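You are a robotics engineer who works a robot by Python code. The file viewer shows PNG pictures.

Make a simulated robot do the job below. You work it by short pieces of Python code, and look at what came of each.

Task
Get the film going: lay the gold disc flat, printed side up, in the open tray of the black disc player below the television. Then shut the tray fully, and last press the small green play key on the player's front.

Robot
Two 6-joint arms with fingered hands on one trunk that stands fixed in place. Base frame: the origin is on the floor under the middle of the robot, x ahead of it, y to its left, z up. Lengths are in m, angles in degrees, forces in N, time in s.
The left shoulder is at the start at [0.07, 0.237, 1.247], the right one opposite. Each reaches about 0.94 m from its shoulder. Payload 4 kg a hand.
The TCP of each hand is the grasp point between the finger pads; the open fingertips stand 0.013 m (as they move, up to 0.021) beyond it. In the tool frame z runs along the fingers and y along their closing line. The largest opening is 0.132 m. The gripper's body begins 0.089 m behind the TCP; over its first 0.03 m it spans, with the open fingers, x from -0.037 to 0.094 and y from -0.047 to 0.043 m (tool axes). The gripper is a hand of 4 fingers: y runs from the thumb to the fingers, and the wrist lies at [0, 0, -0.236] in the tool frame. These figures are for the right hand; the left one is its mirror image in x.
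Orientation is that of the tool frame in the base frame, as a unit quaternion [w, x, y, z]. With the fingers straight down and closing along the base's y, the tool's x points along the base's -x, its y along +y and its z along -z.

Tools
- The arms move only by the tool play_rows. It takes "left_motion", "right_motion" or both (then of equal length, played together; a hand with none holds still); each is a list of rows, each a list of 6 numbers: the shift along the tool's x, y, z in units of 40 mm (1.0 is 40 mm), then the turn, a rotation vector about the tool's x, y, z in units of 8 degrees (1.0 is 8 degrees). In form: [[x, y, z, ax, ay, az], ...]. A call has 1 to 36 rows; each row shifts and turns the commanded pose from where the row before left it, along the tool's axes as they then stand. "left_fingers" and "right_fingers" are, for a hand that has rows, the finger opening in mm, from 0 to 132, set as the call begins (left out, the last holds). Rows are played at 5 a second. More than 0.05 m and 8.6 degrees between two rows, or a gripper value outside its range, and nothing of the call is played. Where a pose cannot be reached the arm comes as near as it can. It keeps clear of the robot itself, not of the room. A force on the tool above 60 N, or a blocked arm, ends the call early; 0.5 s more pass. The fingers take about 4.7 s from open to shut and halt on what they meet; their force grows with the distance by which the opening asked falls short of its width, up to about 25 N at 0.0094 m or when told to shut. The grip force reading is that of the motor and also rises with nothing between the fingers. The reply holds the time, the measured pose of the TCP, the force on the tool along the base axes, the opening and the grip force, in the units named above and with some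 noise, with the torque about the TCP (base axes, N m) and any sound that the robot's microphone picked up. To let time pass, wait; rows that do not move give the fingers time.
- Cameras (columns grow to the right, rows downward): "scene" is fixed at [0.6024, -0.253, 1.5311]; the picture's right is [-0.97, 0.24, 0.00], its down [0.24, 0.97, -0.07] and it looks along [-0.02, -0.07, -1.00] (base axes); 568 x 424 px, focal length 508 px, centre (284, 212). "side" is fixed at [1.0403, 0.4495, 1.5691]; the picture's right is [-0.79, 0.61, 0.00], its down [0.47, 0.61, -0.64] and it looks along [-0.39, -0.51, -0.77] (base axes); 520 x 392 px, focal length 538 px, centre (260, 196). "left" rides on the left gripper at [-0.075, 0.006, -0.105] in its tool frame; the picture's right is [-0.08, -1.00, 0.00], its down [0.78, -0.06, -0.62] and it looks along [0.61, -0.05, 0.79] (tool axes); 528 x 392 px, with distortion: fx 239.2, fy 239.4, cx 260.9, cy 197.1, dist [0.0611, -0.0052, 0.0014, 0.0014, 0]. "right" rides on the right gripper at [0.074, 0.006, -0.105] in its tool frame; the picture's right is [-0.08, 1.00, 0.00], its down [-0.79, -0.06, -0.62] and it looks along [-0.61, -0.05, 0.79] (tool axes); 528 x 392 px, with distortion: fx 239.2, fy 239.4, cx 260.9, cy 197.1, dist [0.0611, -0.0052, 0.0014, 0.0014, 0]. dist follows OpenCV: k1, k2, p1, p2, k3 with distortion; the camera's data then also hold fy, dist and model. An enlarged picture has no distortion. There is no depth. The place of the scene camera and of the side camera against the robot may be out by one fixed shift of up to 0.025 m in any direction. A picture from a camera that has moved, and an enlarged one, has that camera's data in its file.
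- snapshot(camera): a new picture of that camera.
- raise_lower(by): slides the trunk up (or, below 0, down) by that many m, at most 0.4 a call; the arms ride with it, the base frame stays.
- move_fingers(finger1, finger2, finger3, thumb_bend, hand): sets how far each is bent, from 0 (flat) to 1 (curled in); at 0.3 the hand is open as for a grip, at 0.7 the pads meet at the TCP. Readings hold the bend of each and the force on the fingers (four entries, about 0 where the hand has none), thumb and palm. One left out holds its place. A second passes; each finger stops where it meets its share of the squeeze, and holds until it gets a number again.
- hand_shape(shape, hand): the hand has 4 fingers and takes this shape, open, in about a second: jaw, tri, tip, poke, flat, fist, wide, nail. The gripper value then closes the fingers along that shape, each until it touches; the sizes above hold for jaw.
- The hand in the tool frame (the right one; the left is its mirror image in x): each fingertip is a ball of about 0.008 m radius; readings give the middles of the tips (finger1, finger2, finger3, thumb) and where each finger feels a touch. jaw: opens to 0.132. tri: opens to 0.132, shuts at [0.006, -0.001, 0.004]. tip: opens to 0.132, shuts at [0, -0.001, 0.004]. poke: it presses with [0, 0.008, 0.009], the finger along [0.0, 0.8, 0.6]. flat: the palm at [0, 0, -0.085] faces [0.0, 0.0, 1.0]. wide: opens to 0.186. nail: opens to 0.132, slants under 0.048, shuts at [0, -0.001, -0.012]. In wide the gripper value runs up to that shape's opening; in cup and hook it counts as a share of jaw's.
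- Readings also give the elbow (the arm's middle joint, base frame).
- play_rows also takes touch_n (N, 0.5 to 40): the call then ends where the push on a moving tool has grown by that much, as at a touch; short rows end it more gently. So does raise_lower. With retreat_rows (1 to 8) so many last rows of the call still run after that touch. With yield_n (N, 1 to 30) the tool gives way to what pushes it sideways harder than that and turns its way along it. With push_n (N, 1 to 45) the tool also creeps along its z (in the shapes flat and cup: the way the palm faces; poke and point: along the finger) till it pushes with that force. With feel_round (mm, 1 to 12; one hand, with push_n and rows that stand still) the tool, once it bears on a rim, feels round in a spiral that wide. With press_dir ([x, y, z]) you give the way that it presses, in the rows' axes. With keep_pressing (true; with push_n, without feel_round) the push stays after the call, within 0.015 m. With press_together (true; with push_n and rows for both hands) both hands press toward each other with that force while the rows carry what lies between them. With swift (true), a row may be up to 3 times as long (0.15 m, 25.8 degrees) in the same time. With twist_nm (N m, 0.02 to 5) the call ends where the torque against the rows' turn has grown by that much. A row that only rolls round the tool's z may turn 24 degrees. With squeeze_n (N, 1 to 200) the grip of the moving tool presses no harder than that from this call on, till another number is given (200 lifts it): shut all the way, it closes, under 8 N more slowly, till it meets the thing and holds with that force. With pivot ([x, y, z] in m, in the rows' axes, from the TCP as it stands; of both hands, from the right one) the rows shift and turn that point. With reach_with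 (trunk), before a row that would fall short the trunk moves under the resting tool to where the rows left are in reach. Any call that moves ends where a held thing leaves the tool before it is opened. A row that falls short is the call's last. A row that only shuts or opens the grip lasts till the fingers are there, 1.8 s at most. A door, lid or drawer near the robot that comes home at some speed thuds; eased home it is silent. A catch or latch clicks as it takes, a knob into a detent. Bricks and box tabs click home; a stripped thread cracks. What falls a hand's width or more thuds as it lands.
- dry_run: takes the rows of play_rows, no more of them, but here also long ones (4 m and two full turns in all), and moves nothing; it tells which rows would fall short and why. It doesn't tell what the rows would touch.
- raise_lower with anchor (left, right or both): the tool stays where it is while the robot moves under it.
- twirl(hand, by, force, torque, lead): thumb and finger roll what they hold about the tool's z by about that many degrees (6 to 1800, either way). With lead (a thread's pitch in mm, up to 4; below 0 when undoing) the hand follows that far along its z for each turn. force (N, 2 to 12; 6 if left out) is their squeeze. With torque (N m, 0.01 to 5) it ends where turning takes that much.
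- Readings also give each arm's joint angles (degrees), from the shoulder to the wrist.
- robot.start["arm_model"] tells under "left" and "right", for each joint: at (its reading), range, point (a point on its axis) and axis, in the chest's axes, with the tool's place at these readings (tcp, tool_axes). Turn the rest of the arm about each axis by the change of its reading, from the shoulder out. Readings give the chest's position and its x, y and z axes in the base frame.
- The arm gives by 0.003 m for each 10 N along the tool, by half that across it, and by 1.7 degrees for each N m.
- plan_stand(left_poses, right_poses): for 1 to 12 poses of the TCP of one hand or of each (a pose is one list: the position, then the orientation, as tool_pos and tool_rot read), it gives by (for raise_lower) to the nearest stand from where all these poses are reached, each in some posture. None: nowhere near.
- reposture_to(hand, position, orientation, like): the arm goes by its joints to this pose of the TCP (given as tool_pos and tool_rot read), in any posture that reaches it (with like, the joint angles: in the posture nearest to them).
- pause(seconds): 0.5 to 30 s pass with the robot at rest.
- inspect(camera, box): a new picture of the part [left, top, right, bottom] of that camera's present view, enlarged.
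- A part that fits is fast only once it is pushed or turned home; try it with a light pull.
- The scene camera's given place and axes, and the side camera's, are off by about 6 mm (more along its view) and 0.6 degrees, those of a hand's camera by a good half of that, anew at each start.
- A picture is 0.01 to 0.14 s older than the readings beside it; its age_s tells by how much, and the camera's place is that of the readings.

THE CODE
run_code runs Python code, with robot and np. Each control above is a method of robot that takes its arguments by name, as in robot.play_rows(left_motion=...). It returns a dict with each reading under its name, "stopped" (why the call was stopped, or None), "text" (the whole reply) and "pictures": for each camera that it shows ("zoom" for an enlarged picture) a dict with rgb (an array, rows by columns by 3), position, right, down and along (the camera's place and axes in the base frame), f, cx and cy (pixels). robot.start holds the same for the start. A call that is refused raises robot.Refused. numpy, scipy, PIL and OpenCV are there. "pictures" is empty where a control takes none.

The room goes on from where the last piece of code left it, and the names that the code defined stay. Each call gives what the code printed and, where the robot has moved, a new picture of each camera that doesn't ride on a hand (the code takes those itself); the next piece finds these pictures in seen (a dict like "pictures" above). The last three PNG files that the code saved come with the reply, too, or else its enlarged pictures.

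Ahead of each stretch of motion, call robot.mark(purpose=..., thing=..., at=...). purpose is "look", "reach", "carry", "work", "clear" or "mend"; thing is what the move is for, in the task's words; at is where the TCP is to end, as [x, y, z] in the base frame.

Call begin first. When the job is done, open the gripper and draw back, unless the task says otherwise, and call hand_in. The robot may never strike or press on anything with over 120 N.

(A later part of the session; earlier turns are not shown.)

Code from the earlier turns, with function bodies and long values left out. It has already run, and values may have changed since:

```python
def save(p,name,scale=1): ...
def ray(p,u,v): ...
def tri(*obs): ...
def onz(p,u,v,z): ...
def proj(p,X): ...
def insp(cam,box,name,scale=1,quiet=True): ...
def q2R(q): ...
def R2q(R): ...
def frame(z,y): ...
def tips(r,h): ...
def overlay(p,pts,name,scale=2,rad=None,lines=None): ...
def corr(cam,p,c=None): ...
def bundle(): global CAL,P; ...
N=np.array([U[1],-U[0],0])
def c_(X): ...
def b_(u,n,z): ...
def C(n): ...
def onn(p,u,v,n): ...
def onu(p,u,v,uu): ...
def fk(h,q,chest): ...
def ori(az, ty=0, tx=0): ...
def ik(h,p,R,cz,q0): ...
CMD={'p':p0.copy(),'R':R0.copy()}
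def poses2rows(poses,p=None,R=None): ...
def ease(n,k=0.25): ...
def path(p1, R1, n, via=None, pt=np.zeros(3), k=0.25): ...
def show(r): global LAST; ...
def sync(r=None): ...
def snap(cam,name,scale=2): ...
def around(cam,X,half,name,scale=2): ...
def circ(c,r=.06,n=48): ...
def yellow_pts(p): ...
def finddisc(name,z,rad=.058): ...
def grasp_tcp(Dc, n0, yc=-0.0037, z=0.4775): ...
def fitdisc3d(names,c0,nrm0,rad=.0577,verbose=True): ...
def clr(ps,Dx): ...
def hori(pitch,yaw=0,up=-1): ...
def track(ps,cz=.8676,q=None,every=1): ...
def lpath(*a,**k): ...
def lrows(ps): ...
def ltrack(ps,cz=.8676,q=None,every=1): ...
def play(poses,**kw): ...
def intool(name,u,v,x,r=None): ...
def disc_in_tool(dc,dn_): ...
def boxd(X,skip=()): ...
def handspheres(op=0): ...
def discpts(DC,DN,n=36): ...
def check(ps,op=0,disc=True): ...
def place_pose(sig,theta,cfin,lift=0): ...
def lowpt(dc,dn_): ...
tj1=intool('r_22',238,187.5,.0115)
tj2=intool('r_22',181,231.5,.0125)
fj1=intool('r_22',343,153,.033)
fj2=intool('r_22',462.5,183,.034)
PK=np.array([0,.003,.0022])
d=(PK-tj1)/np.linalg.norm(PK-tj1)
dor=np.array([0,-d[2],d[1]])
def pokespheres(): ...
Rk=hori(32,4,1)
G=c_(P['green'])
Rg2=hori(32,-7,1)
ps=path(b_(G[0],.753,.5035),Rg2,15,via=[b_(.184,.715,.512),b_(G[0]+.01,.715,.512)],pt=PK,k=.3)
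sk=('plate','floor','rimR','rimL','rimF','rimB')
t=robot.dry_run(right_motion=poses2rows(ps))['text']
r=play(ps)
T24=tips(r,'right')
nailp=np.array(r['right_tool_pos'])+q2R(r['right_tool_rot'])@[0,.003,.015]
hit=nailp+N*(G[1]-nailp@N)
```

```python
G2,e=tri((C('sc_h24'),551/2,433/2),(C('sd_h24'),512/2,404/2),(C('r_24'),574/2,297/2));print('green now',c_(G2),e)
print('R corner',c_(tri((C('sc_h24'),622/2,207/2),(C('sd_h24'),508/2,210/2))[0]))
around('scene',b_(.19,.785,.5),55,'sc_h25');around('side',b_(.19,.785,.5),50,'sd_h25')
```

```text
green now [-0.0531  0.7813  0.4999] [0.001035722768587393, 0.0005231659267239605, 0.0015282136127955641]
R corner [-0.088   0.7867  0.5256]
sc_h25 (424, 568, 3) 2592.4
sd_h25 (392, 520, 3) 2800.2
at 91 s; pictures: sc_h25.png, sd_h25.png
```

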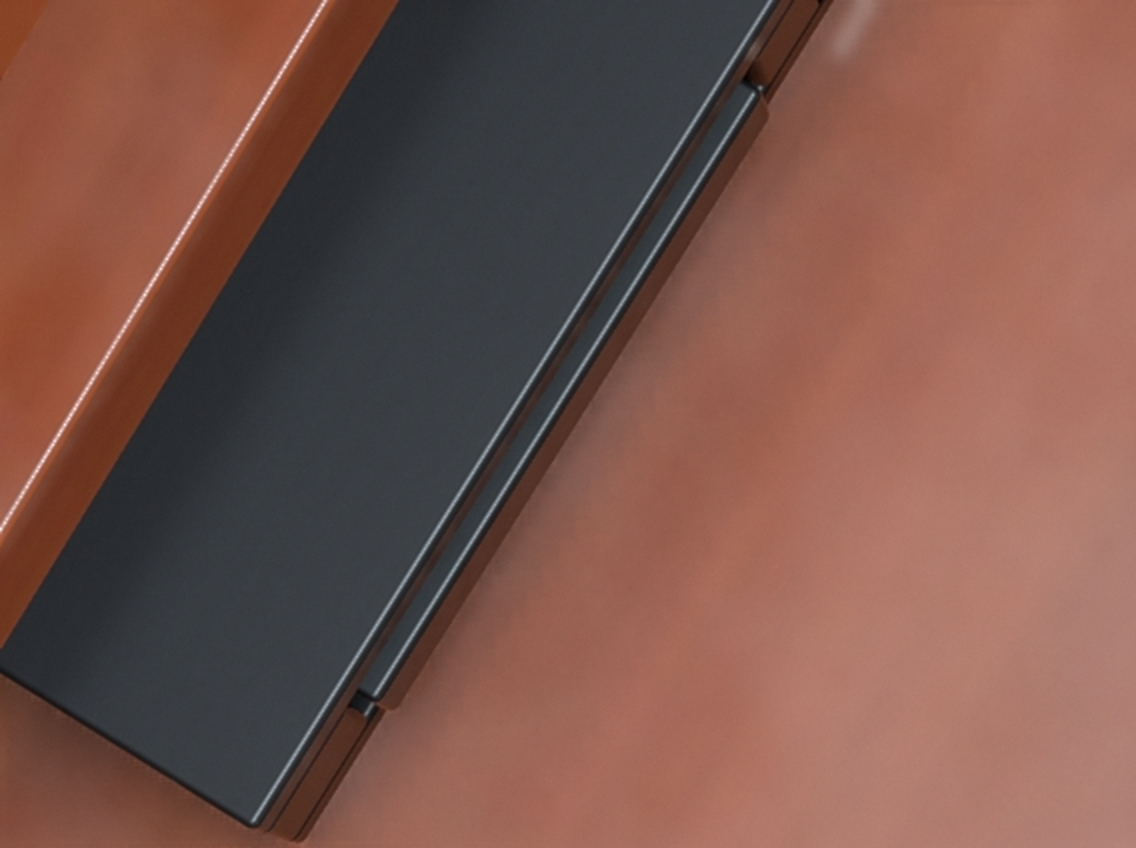

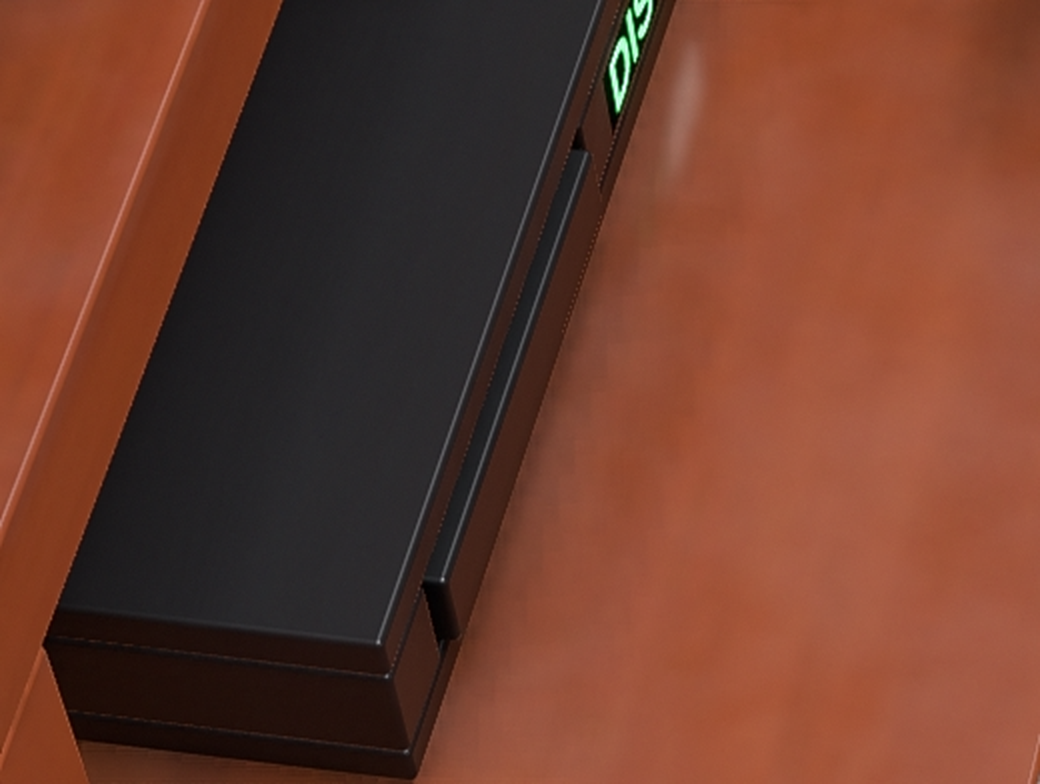

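```python
p_s=CMD['p'].copy();c0=c_(p_s);print(c0)
ns=[.753,.758,.762,.765,.7665,.768,.7695,.771,.772,.773,.773,.769,.762,.756]
ps=[(b_(c0[0]+.003*min(1,(i+1)/3),n,c0[2]+.0012*min(1,(i+1)/3)),Rg2) for i,n in enumerate(ns)]
robot.mark(purpose='work',thing='green play key',at=[float(x) for x in ps[9][0]])
r=play(ps,touch_n=5,retreat_rows=3)
around('side',b_(.03,.785,.5),45,'sd_h26');around('scene',b_(.05,.785,.5),80,'sc_h26');snap('right','r_26')
```

```text
[-0.0557  0.7496  0.5021]
t 94.2 stopped None
 tcp [ 0.4979 -0.5693  0.5039] cab [-0.0511  0.7546  0.5039] err [0.0001 0.0021 0.0006] rot err [ 0.13 -0.08 -0.23]
 F [-0.3, 0.1, 0.7] T [-0.04, 0.01, 0.03] open 0.0 grip 0.0 ff [0.1, 0.0, 0.0, 0.0, 0.0, 0.0] bend [0.81, 0.8, 0.81, 0.34]
 q [-13.9, 48.1, 0.0, 116.1, -9.3, -76.3, 76.6] chest [-0.0004, 0.001, 0.8676] left [0.5797, 0.2359, 0.3806]
 tips cab [[-0.026, 0.7353, 0.5314], [-0.0485, 0.7327, 0.5321], [-0.0716, 0.7298, 0.5304], [-0.0515, 0.7572, 0.5024]]
 extra {"right joints allow a turn about the tool's z of": [90.0, -240.0], 'heard': 'click'}
sd_h26 (392, 520, 3) 3104.3
sc_h26 (424, 568, 3) 1793.0
at 94 s; pictures: scene, side, sd_h26.png, sc_h26.png, r_26.png
```

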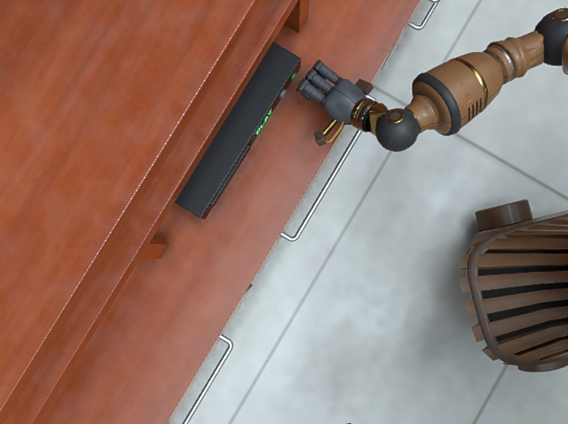

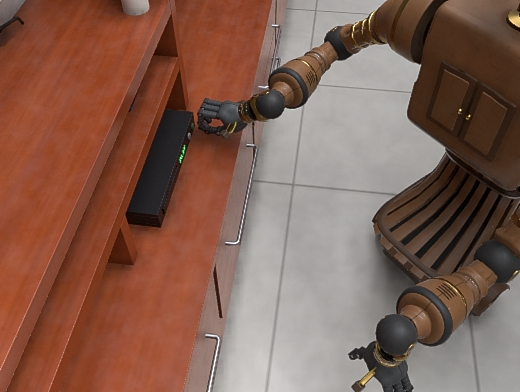

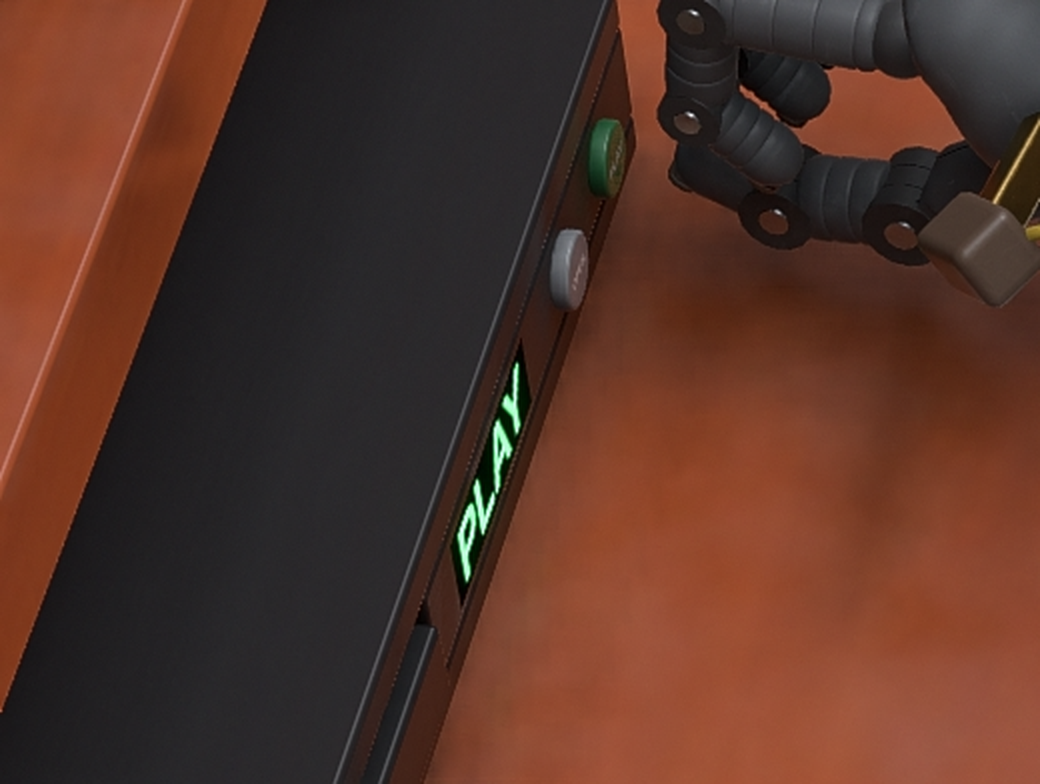

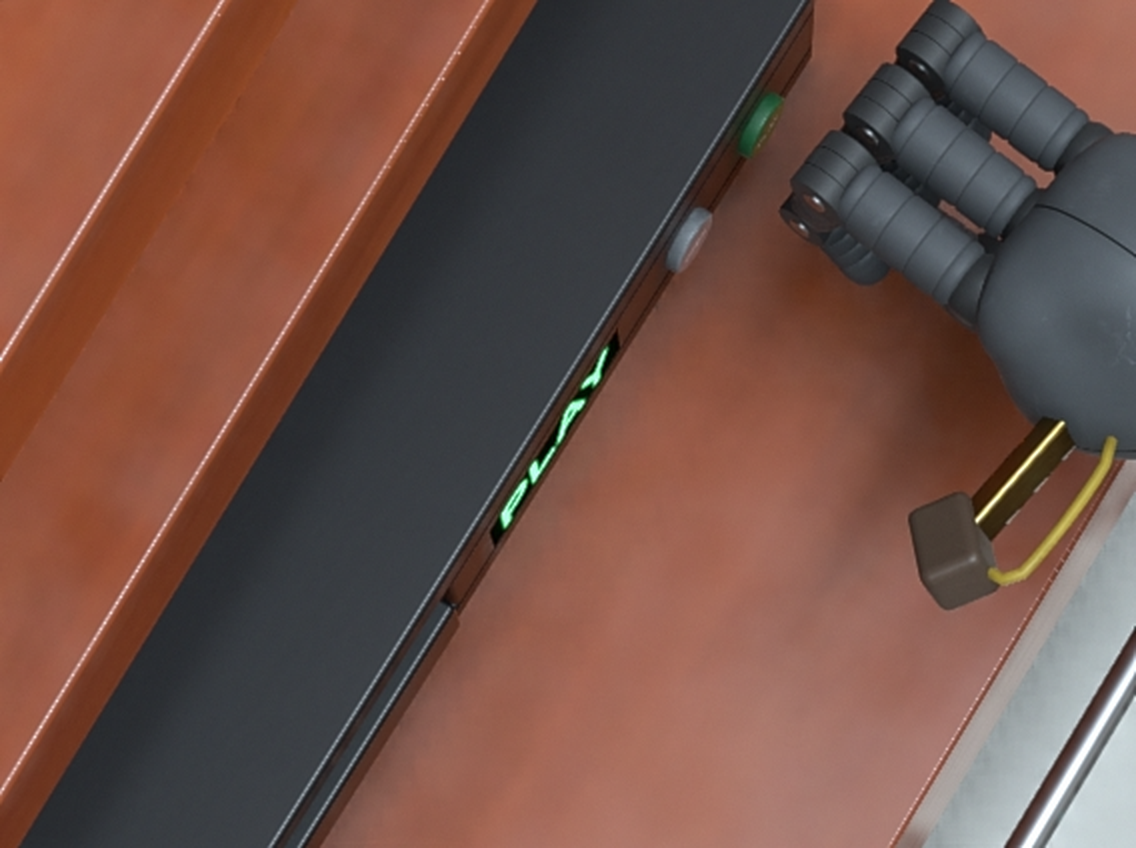

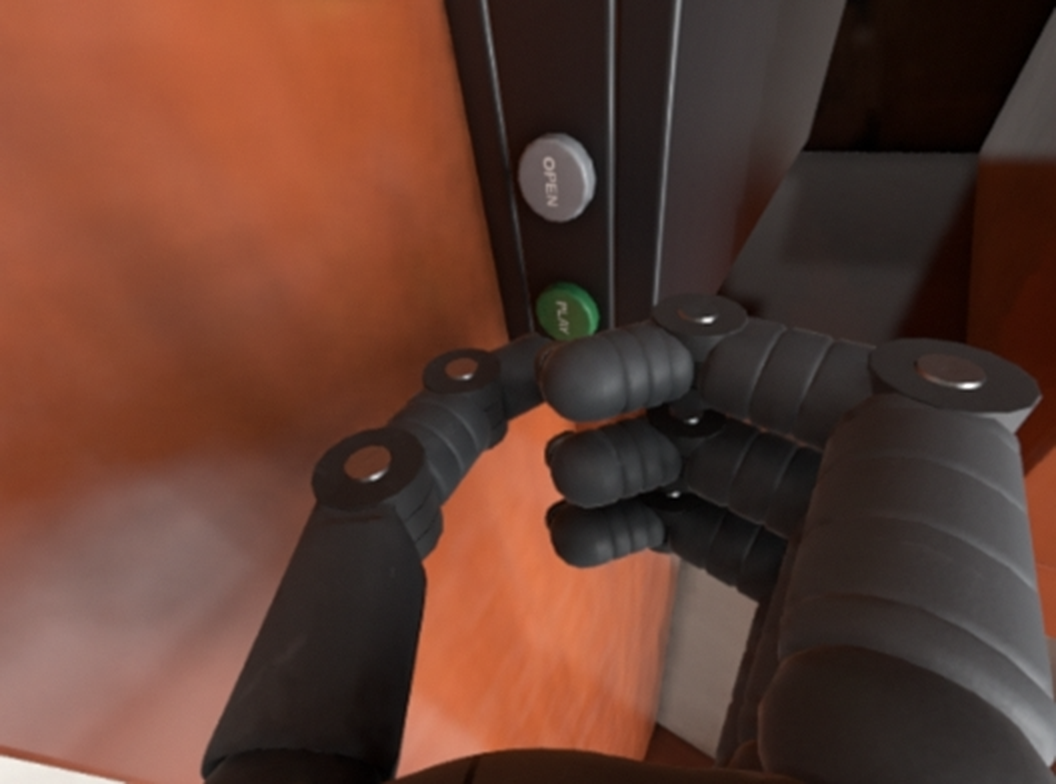

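```python
ps=path(b_(.10,.635,.585),hori(28,22,1),12,via=[b_(-.04,.69,.53)],k=.3)
track(ps,every=3)
t=robot.dry_run(right_motion=poses2rows(ps))['text'];print(t)
assert t.startswith('every')
robot.mark(purpose='clear',thing='disc player',at=[float(x) for x in ps[-1][0]])
r=play(ps)
if r['stopped'] is None:
    r=robot.hand_shape(shape='jaw',hand='right');show(r)
around('side',b_(.10,.785,.5),85,'sd_h27');snap('right','r_27')
```

```text
0 [-15.  49.   0. 117.  -9. -76.  77.] 0.0 elbow [ 0.04 -0.51  0.63] wrist cab [-0.03  0.55  0.63]
   3 [-22.  55.   0. 124.  -8. -74.  80.] 0.0 elbow [ 0.02 -0.53  0.66] wrist cab [-0.04  0.52  0.64]
   6 [-23.  52.   0. 132. -10. -72.  73.] 0.0 elbow [ 0.02 -0.52  0.65] wrist cab [-0.03  0.48  0.66]
   9 [-15.  35.   0. 136. -10. -72.  50.] 0.0 elbow [ 0.02 -0.44  0.58] wrist cab [0.01 0.45 0.69]
   11 [-12.  28.   0. 137. -10. -72.  41.] 0.0 elbow [ 0.04 -0.4   0.55] wrist cab [0.02 0.44 0.7 ]
every row is in reach
right fingertips at the last pose, as now bent (base frame): [[0.507, -0.346, 0.611], [0.498, -0.368, 0.612], [0.489, -0.389, 0.611], [0.522, -0.378, 0.585]]
t 97.0 stopped None
 tcp [ 0.5199 -0.3777  0.5858] cab [0.1    0.6348 0.5858] err [-0.0002  0.0001  0.0008] rot err [ 0.02  0.01 -0.37]
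 F [0.1, -0.3, -0.4] T [0.01, -0.02, 0.02] open 0.0 grip 0.0 ff [0.0, 0.0, 0.1, 0.0, 0.0, 0.0] bend [0.81, 0.8, 0.81, 0.34]
 q [-11.3, 26.5, 0.0, 137.1, -10.6, -73.1, 39.9] chest [-0.0005, 0.0011, 0.8676] left [0.5797, 0.2359, 0.3806]
 tips cab [[0.1121, 0.6039, 0.6116], [0.0911, 0.6126, 0.6124], [0.0696, 0.6213, 0.6107], [0.101, 0.6373, 0.5845]]
 extra {"right joints allow a turn about the tool's z of": [130.0, -210.0]}
t 97.9 stopped None
 tcp [ 0.5199 -0.3778  0.5857] cab [0.0999 0.6349 0.5857] err [-0.0002  0.      0.0007] rot err [ 0.02  0.01 -0.37]
 F [-0.4, 0.6, -0.7] T [-0.01, 0.01, -0.02] open 0.1301 grip 0.1 ff [0.1, 0.0, 0.1, 0.1, 0.0, 0.0] bend [0.32, 0.32, 0.32, 0.3]
 q [-11.3, 26.6, 0.0, 137.1, -10.6, -73.0, 40.0] chest [-0.0005, 0.0011, 0.8676] left [0.5797, 0.236, 0.3806]
 tips cab [[0.1366, 0.6614, 0.6448], [0.1141, 0.6703, 0.645], [0.0924, 0.6789, 0.6444], [0.0883, 0.6071, 0.519]]
sd_h27 (392, 520, 3) 1647.2
at 98 s; pictures: scene, side, sd_h27.png, r_27.png
```

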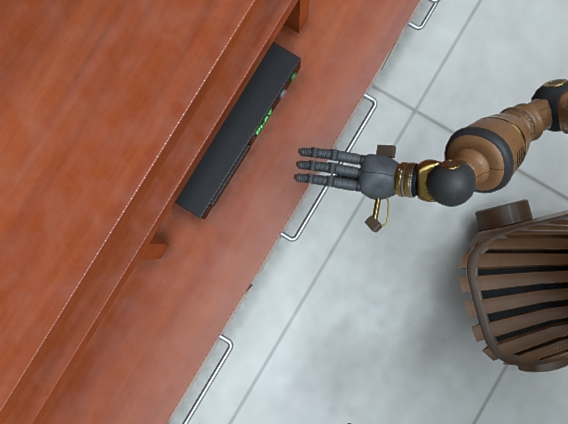

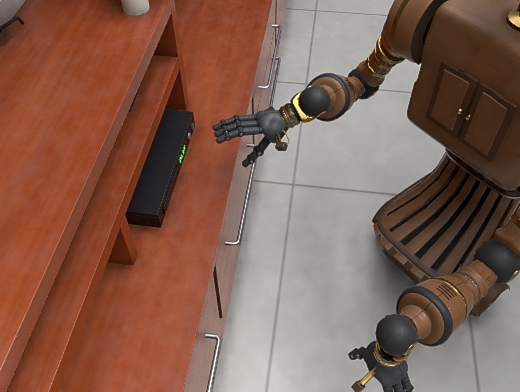

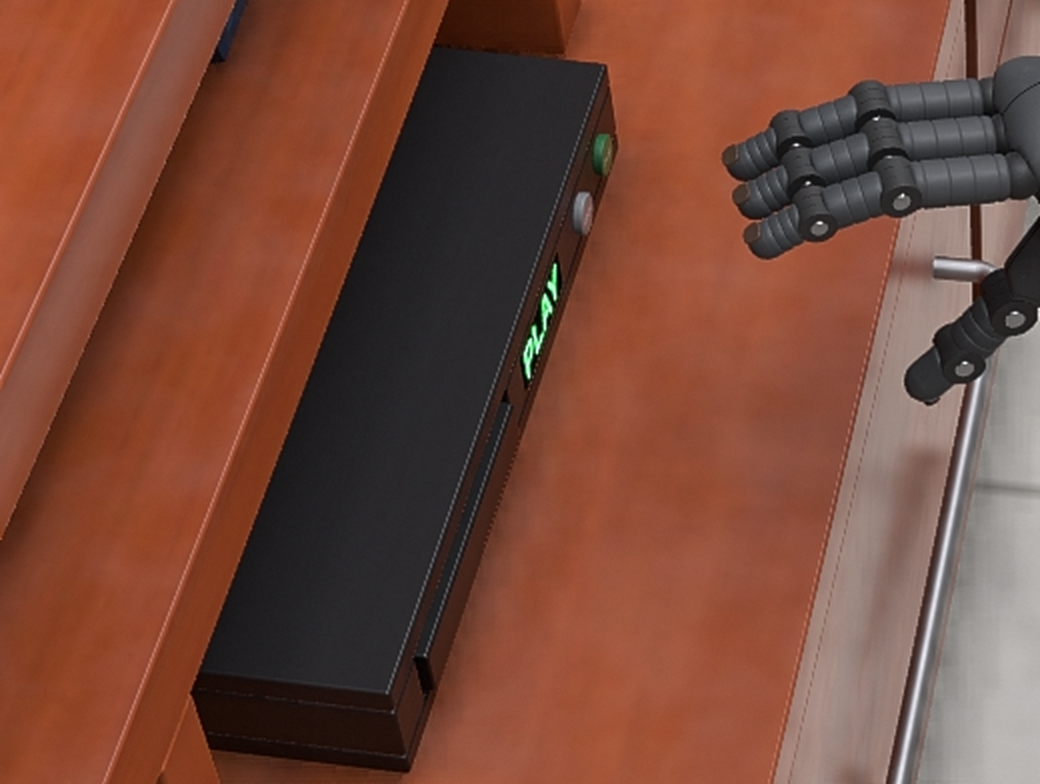

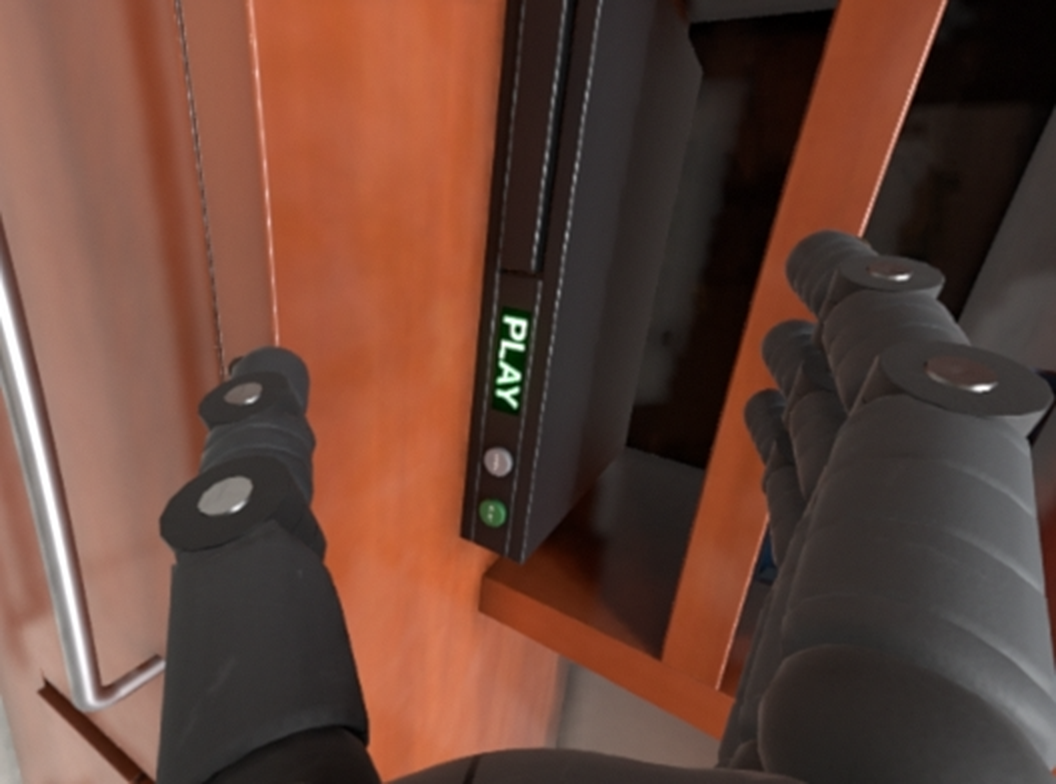

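Request:
hand_in()

```text
Handed in.
```

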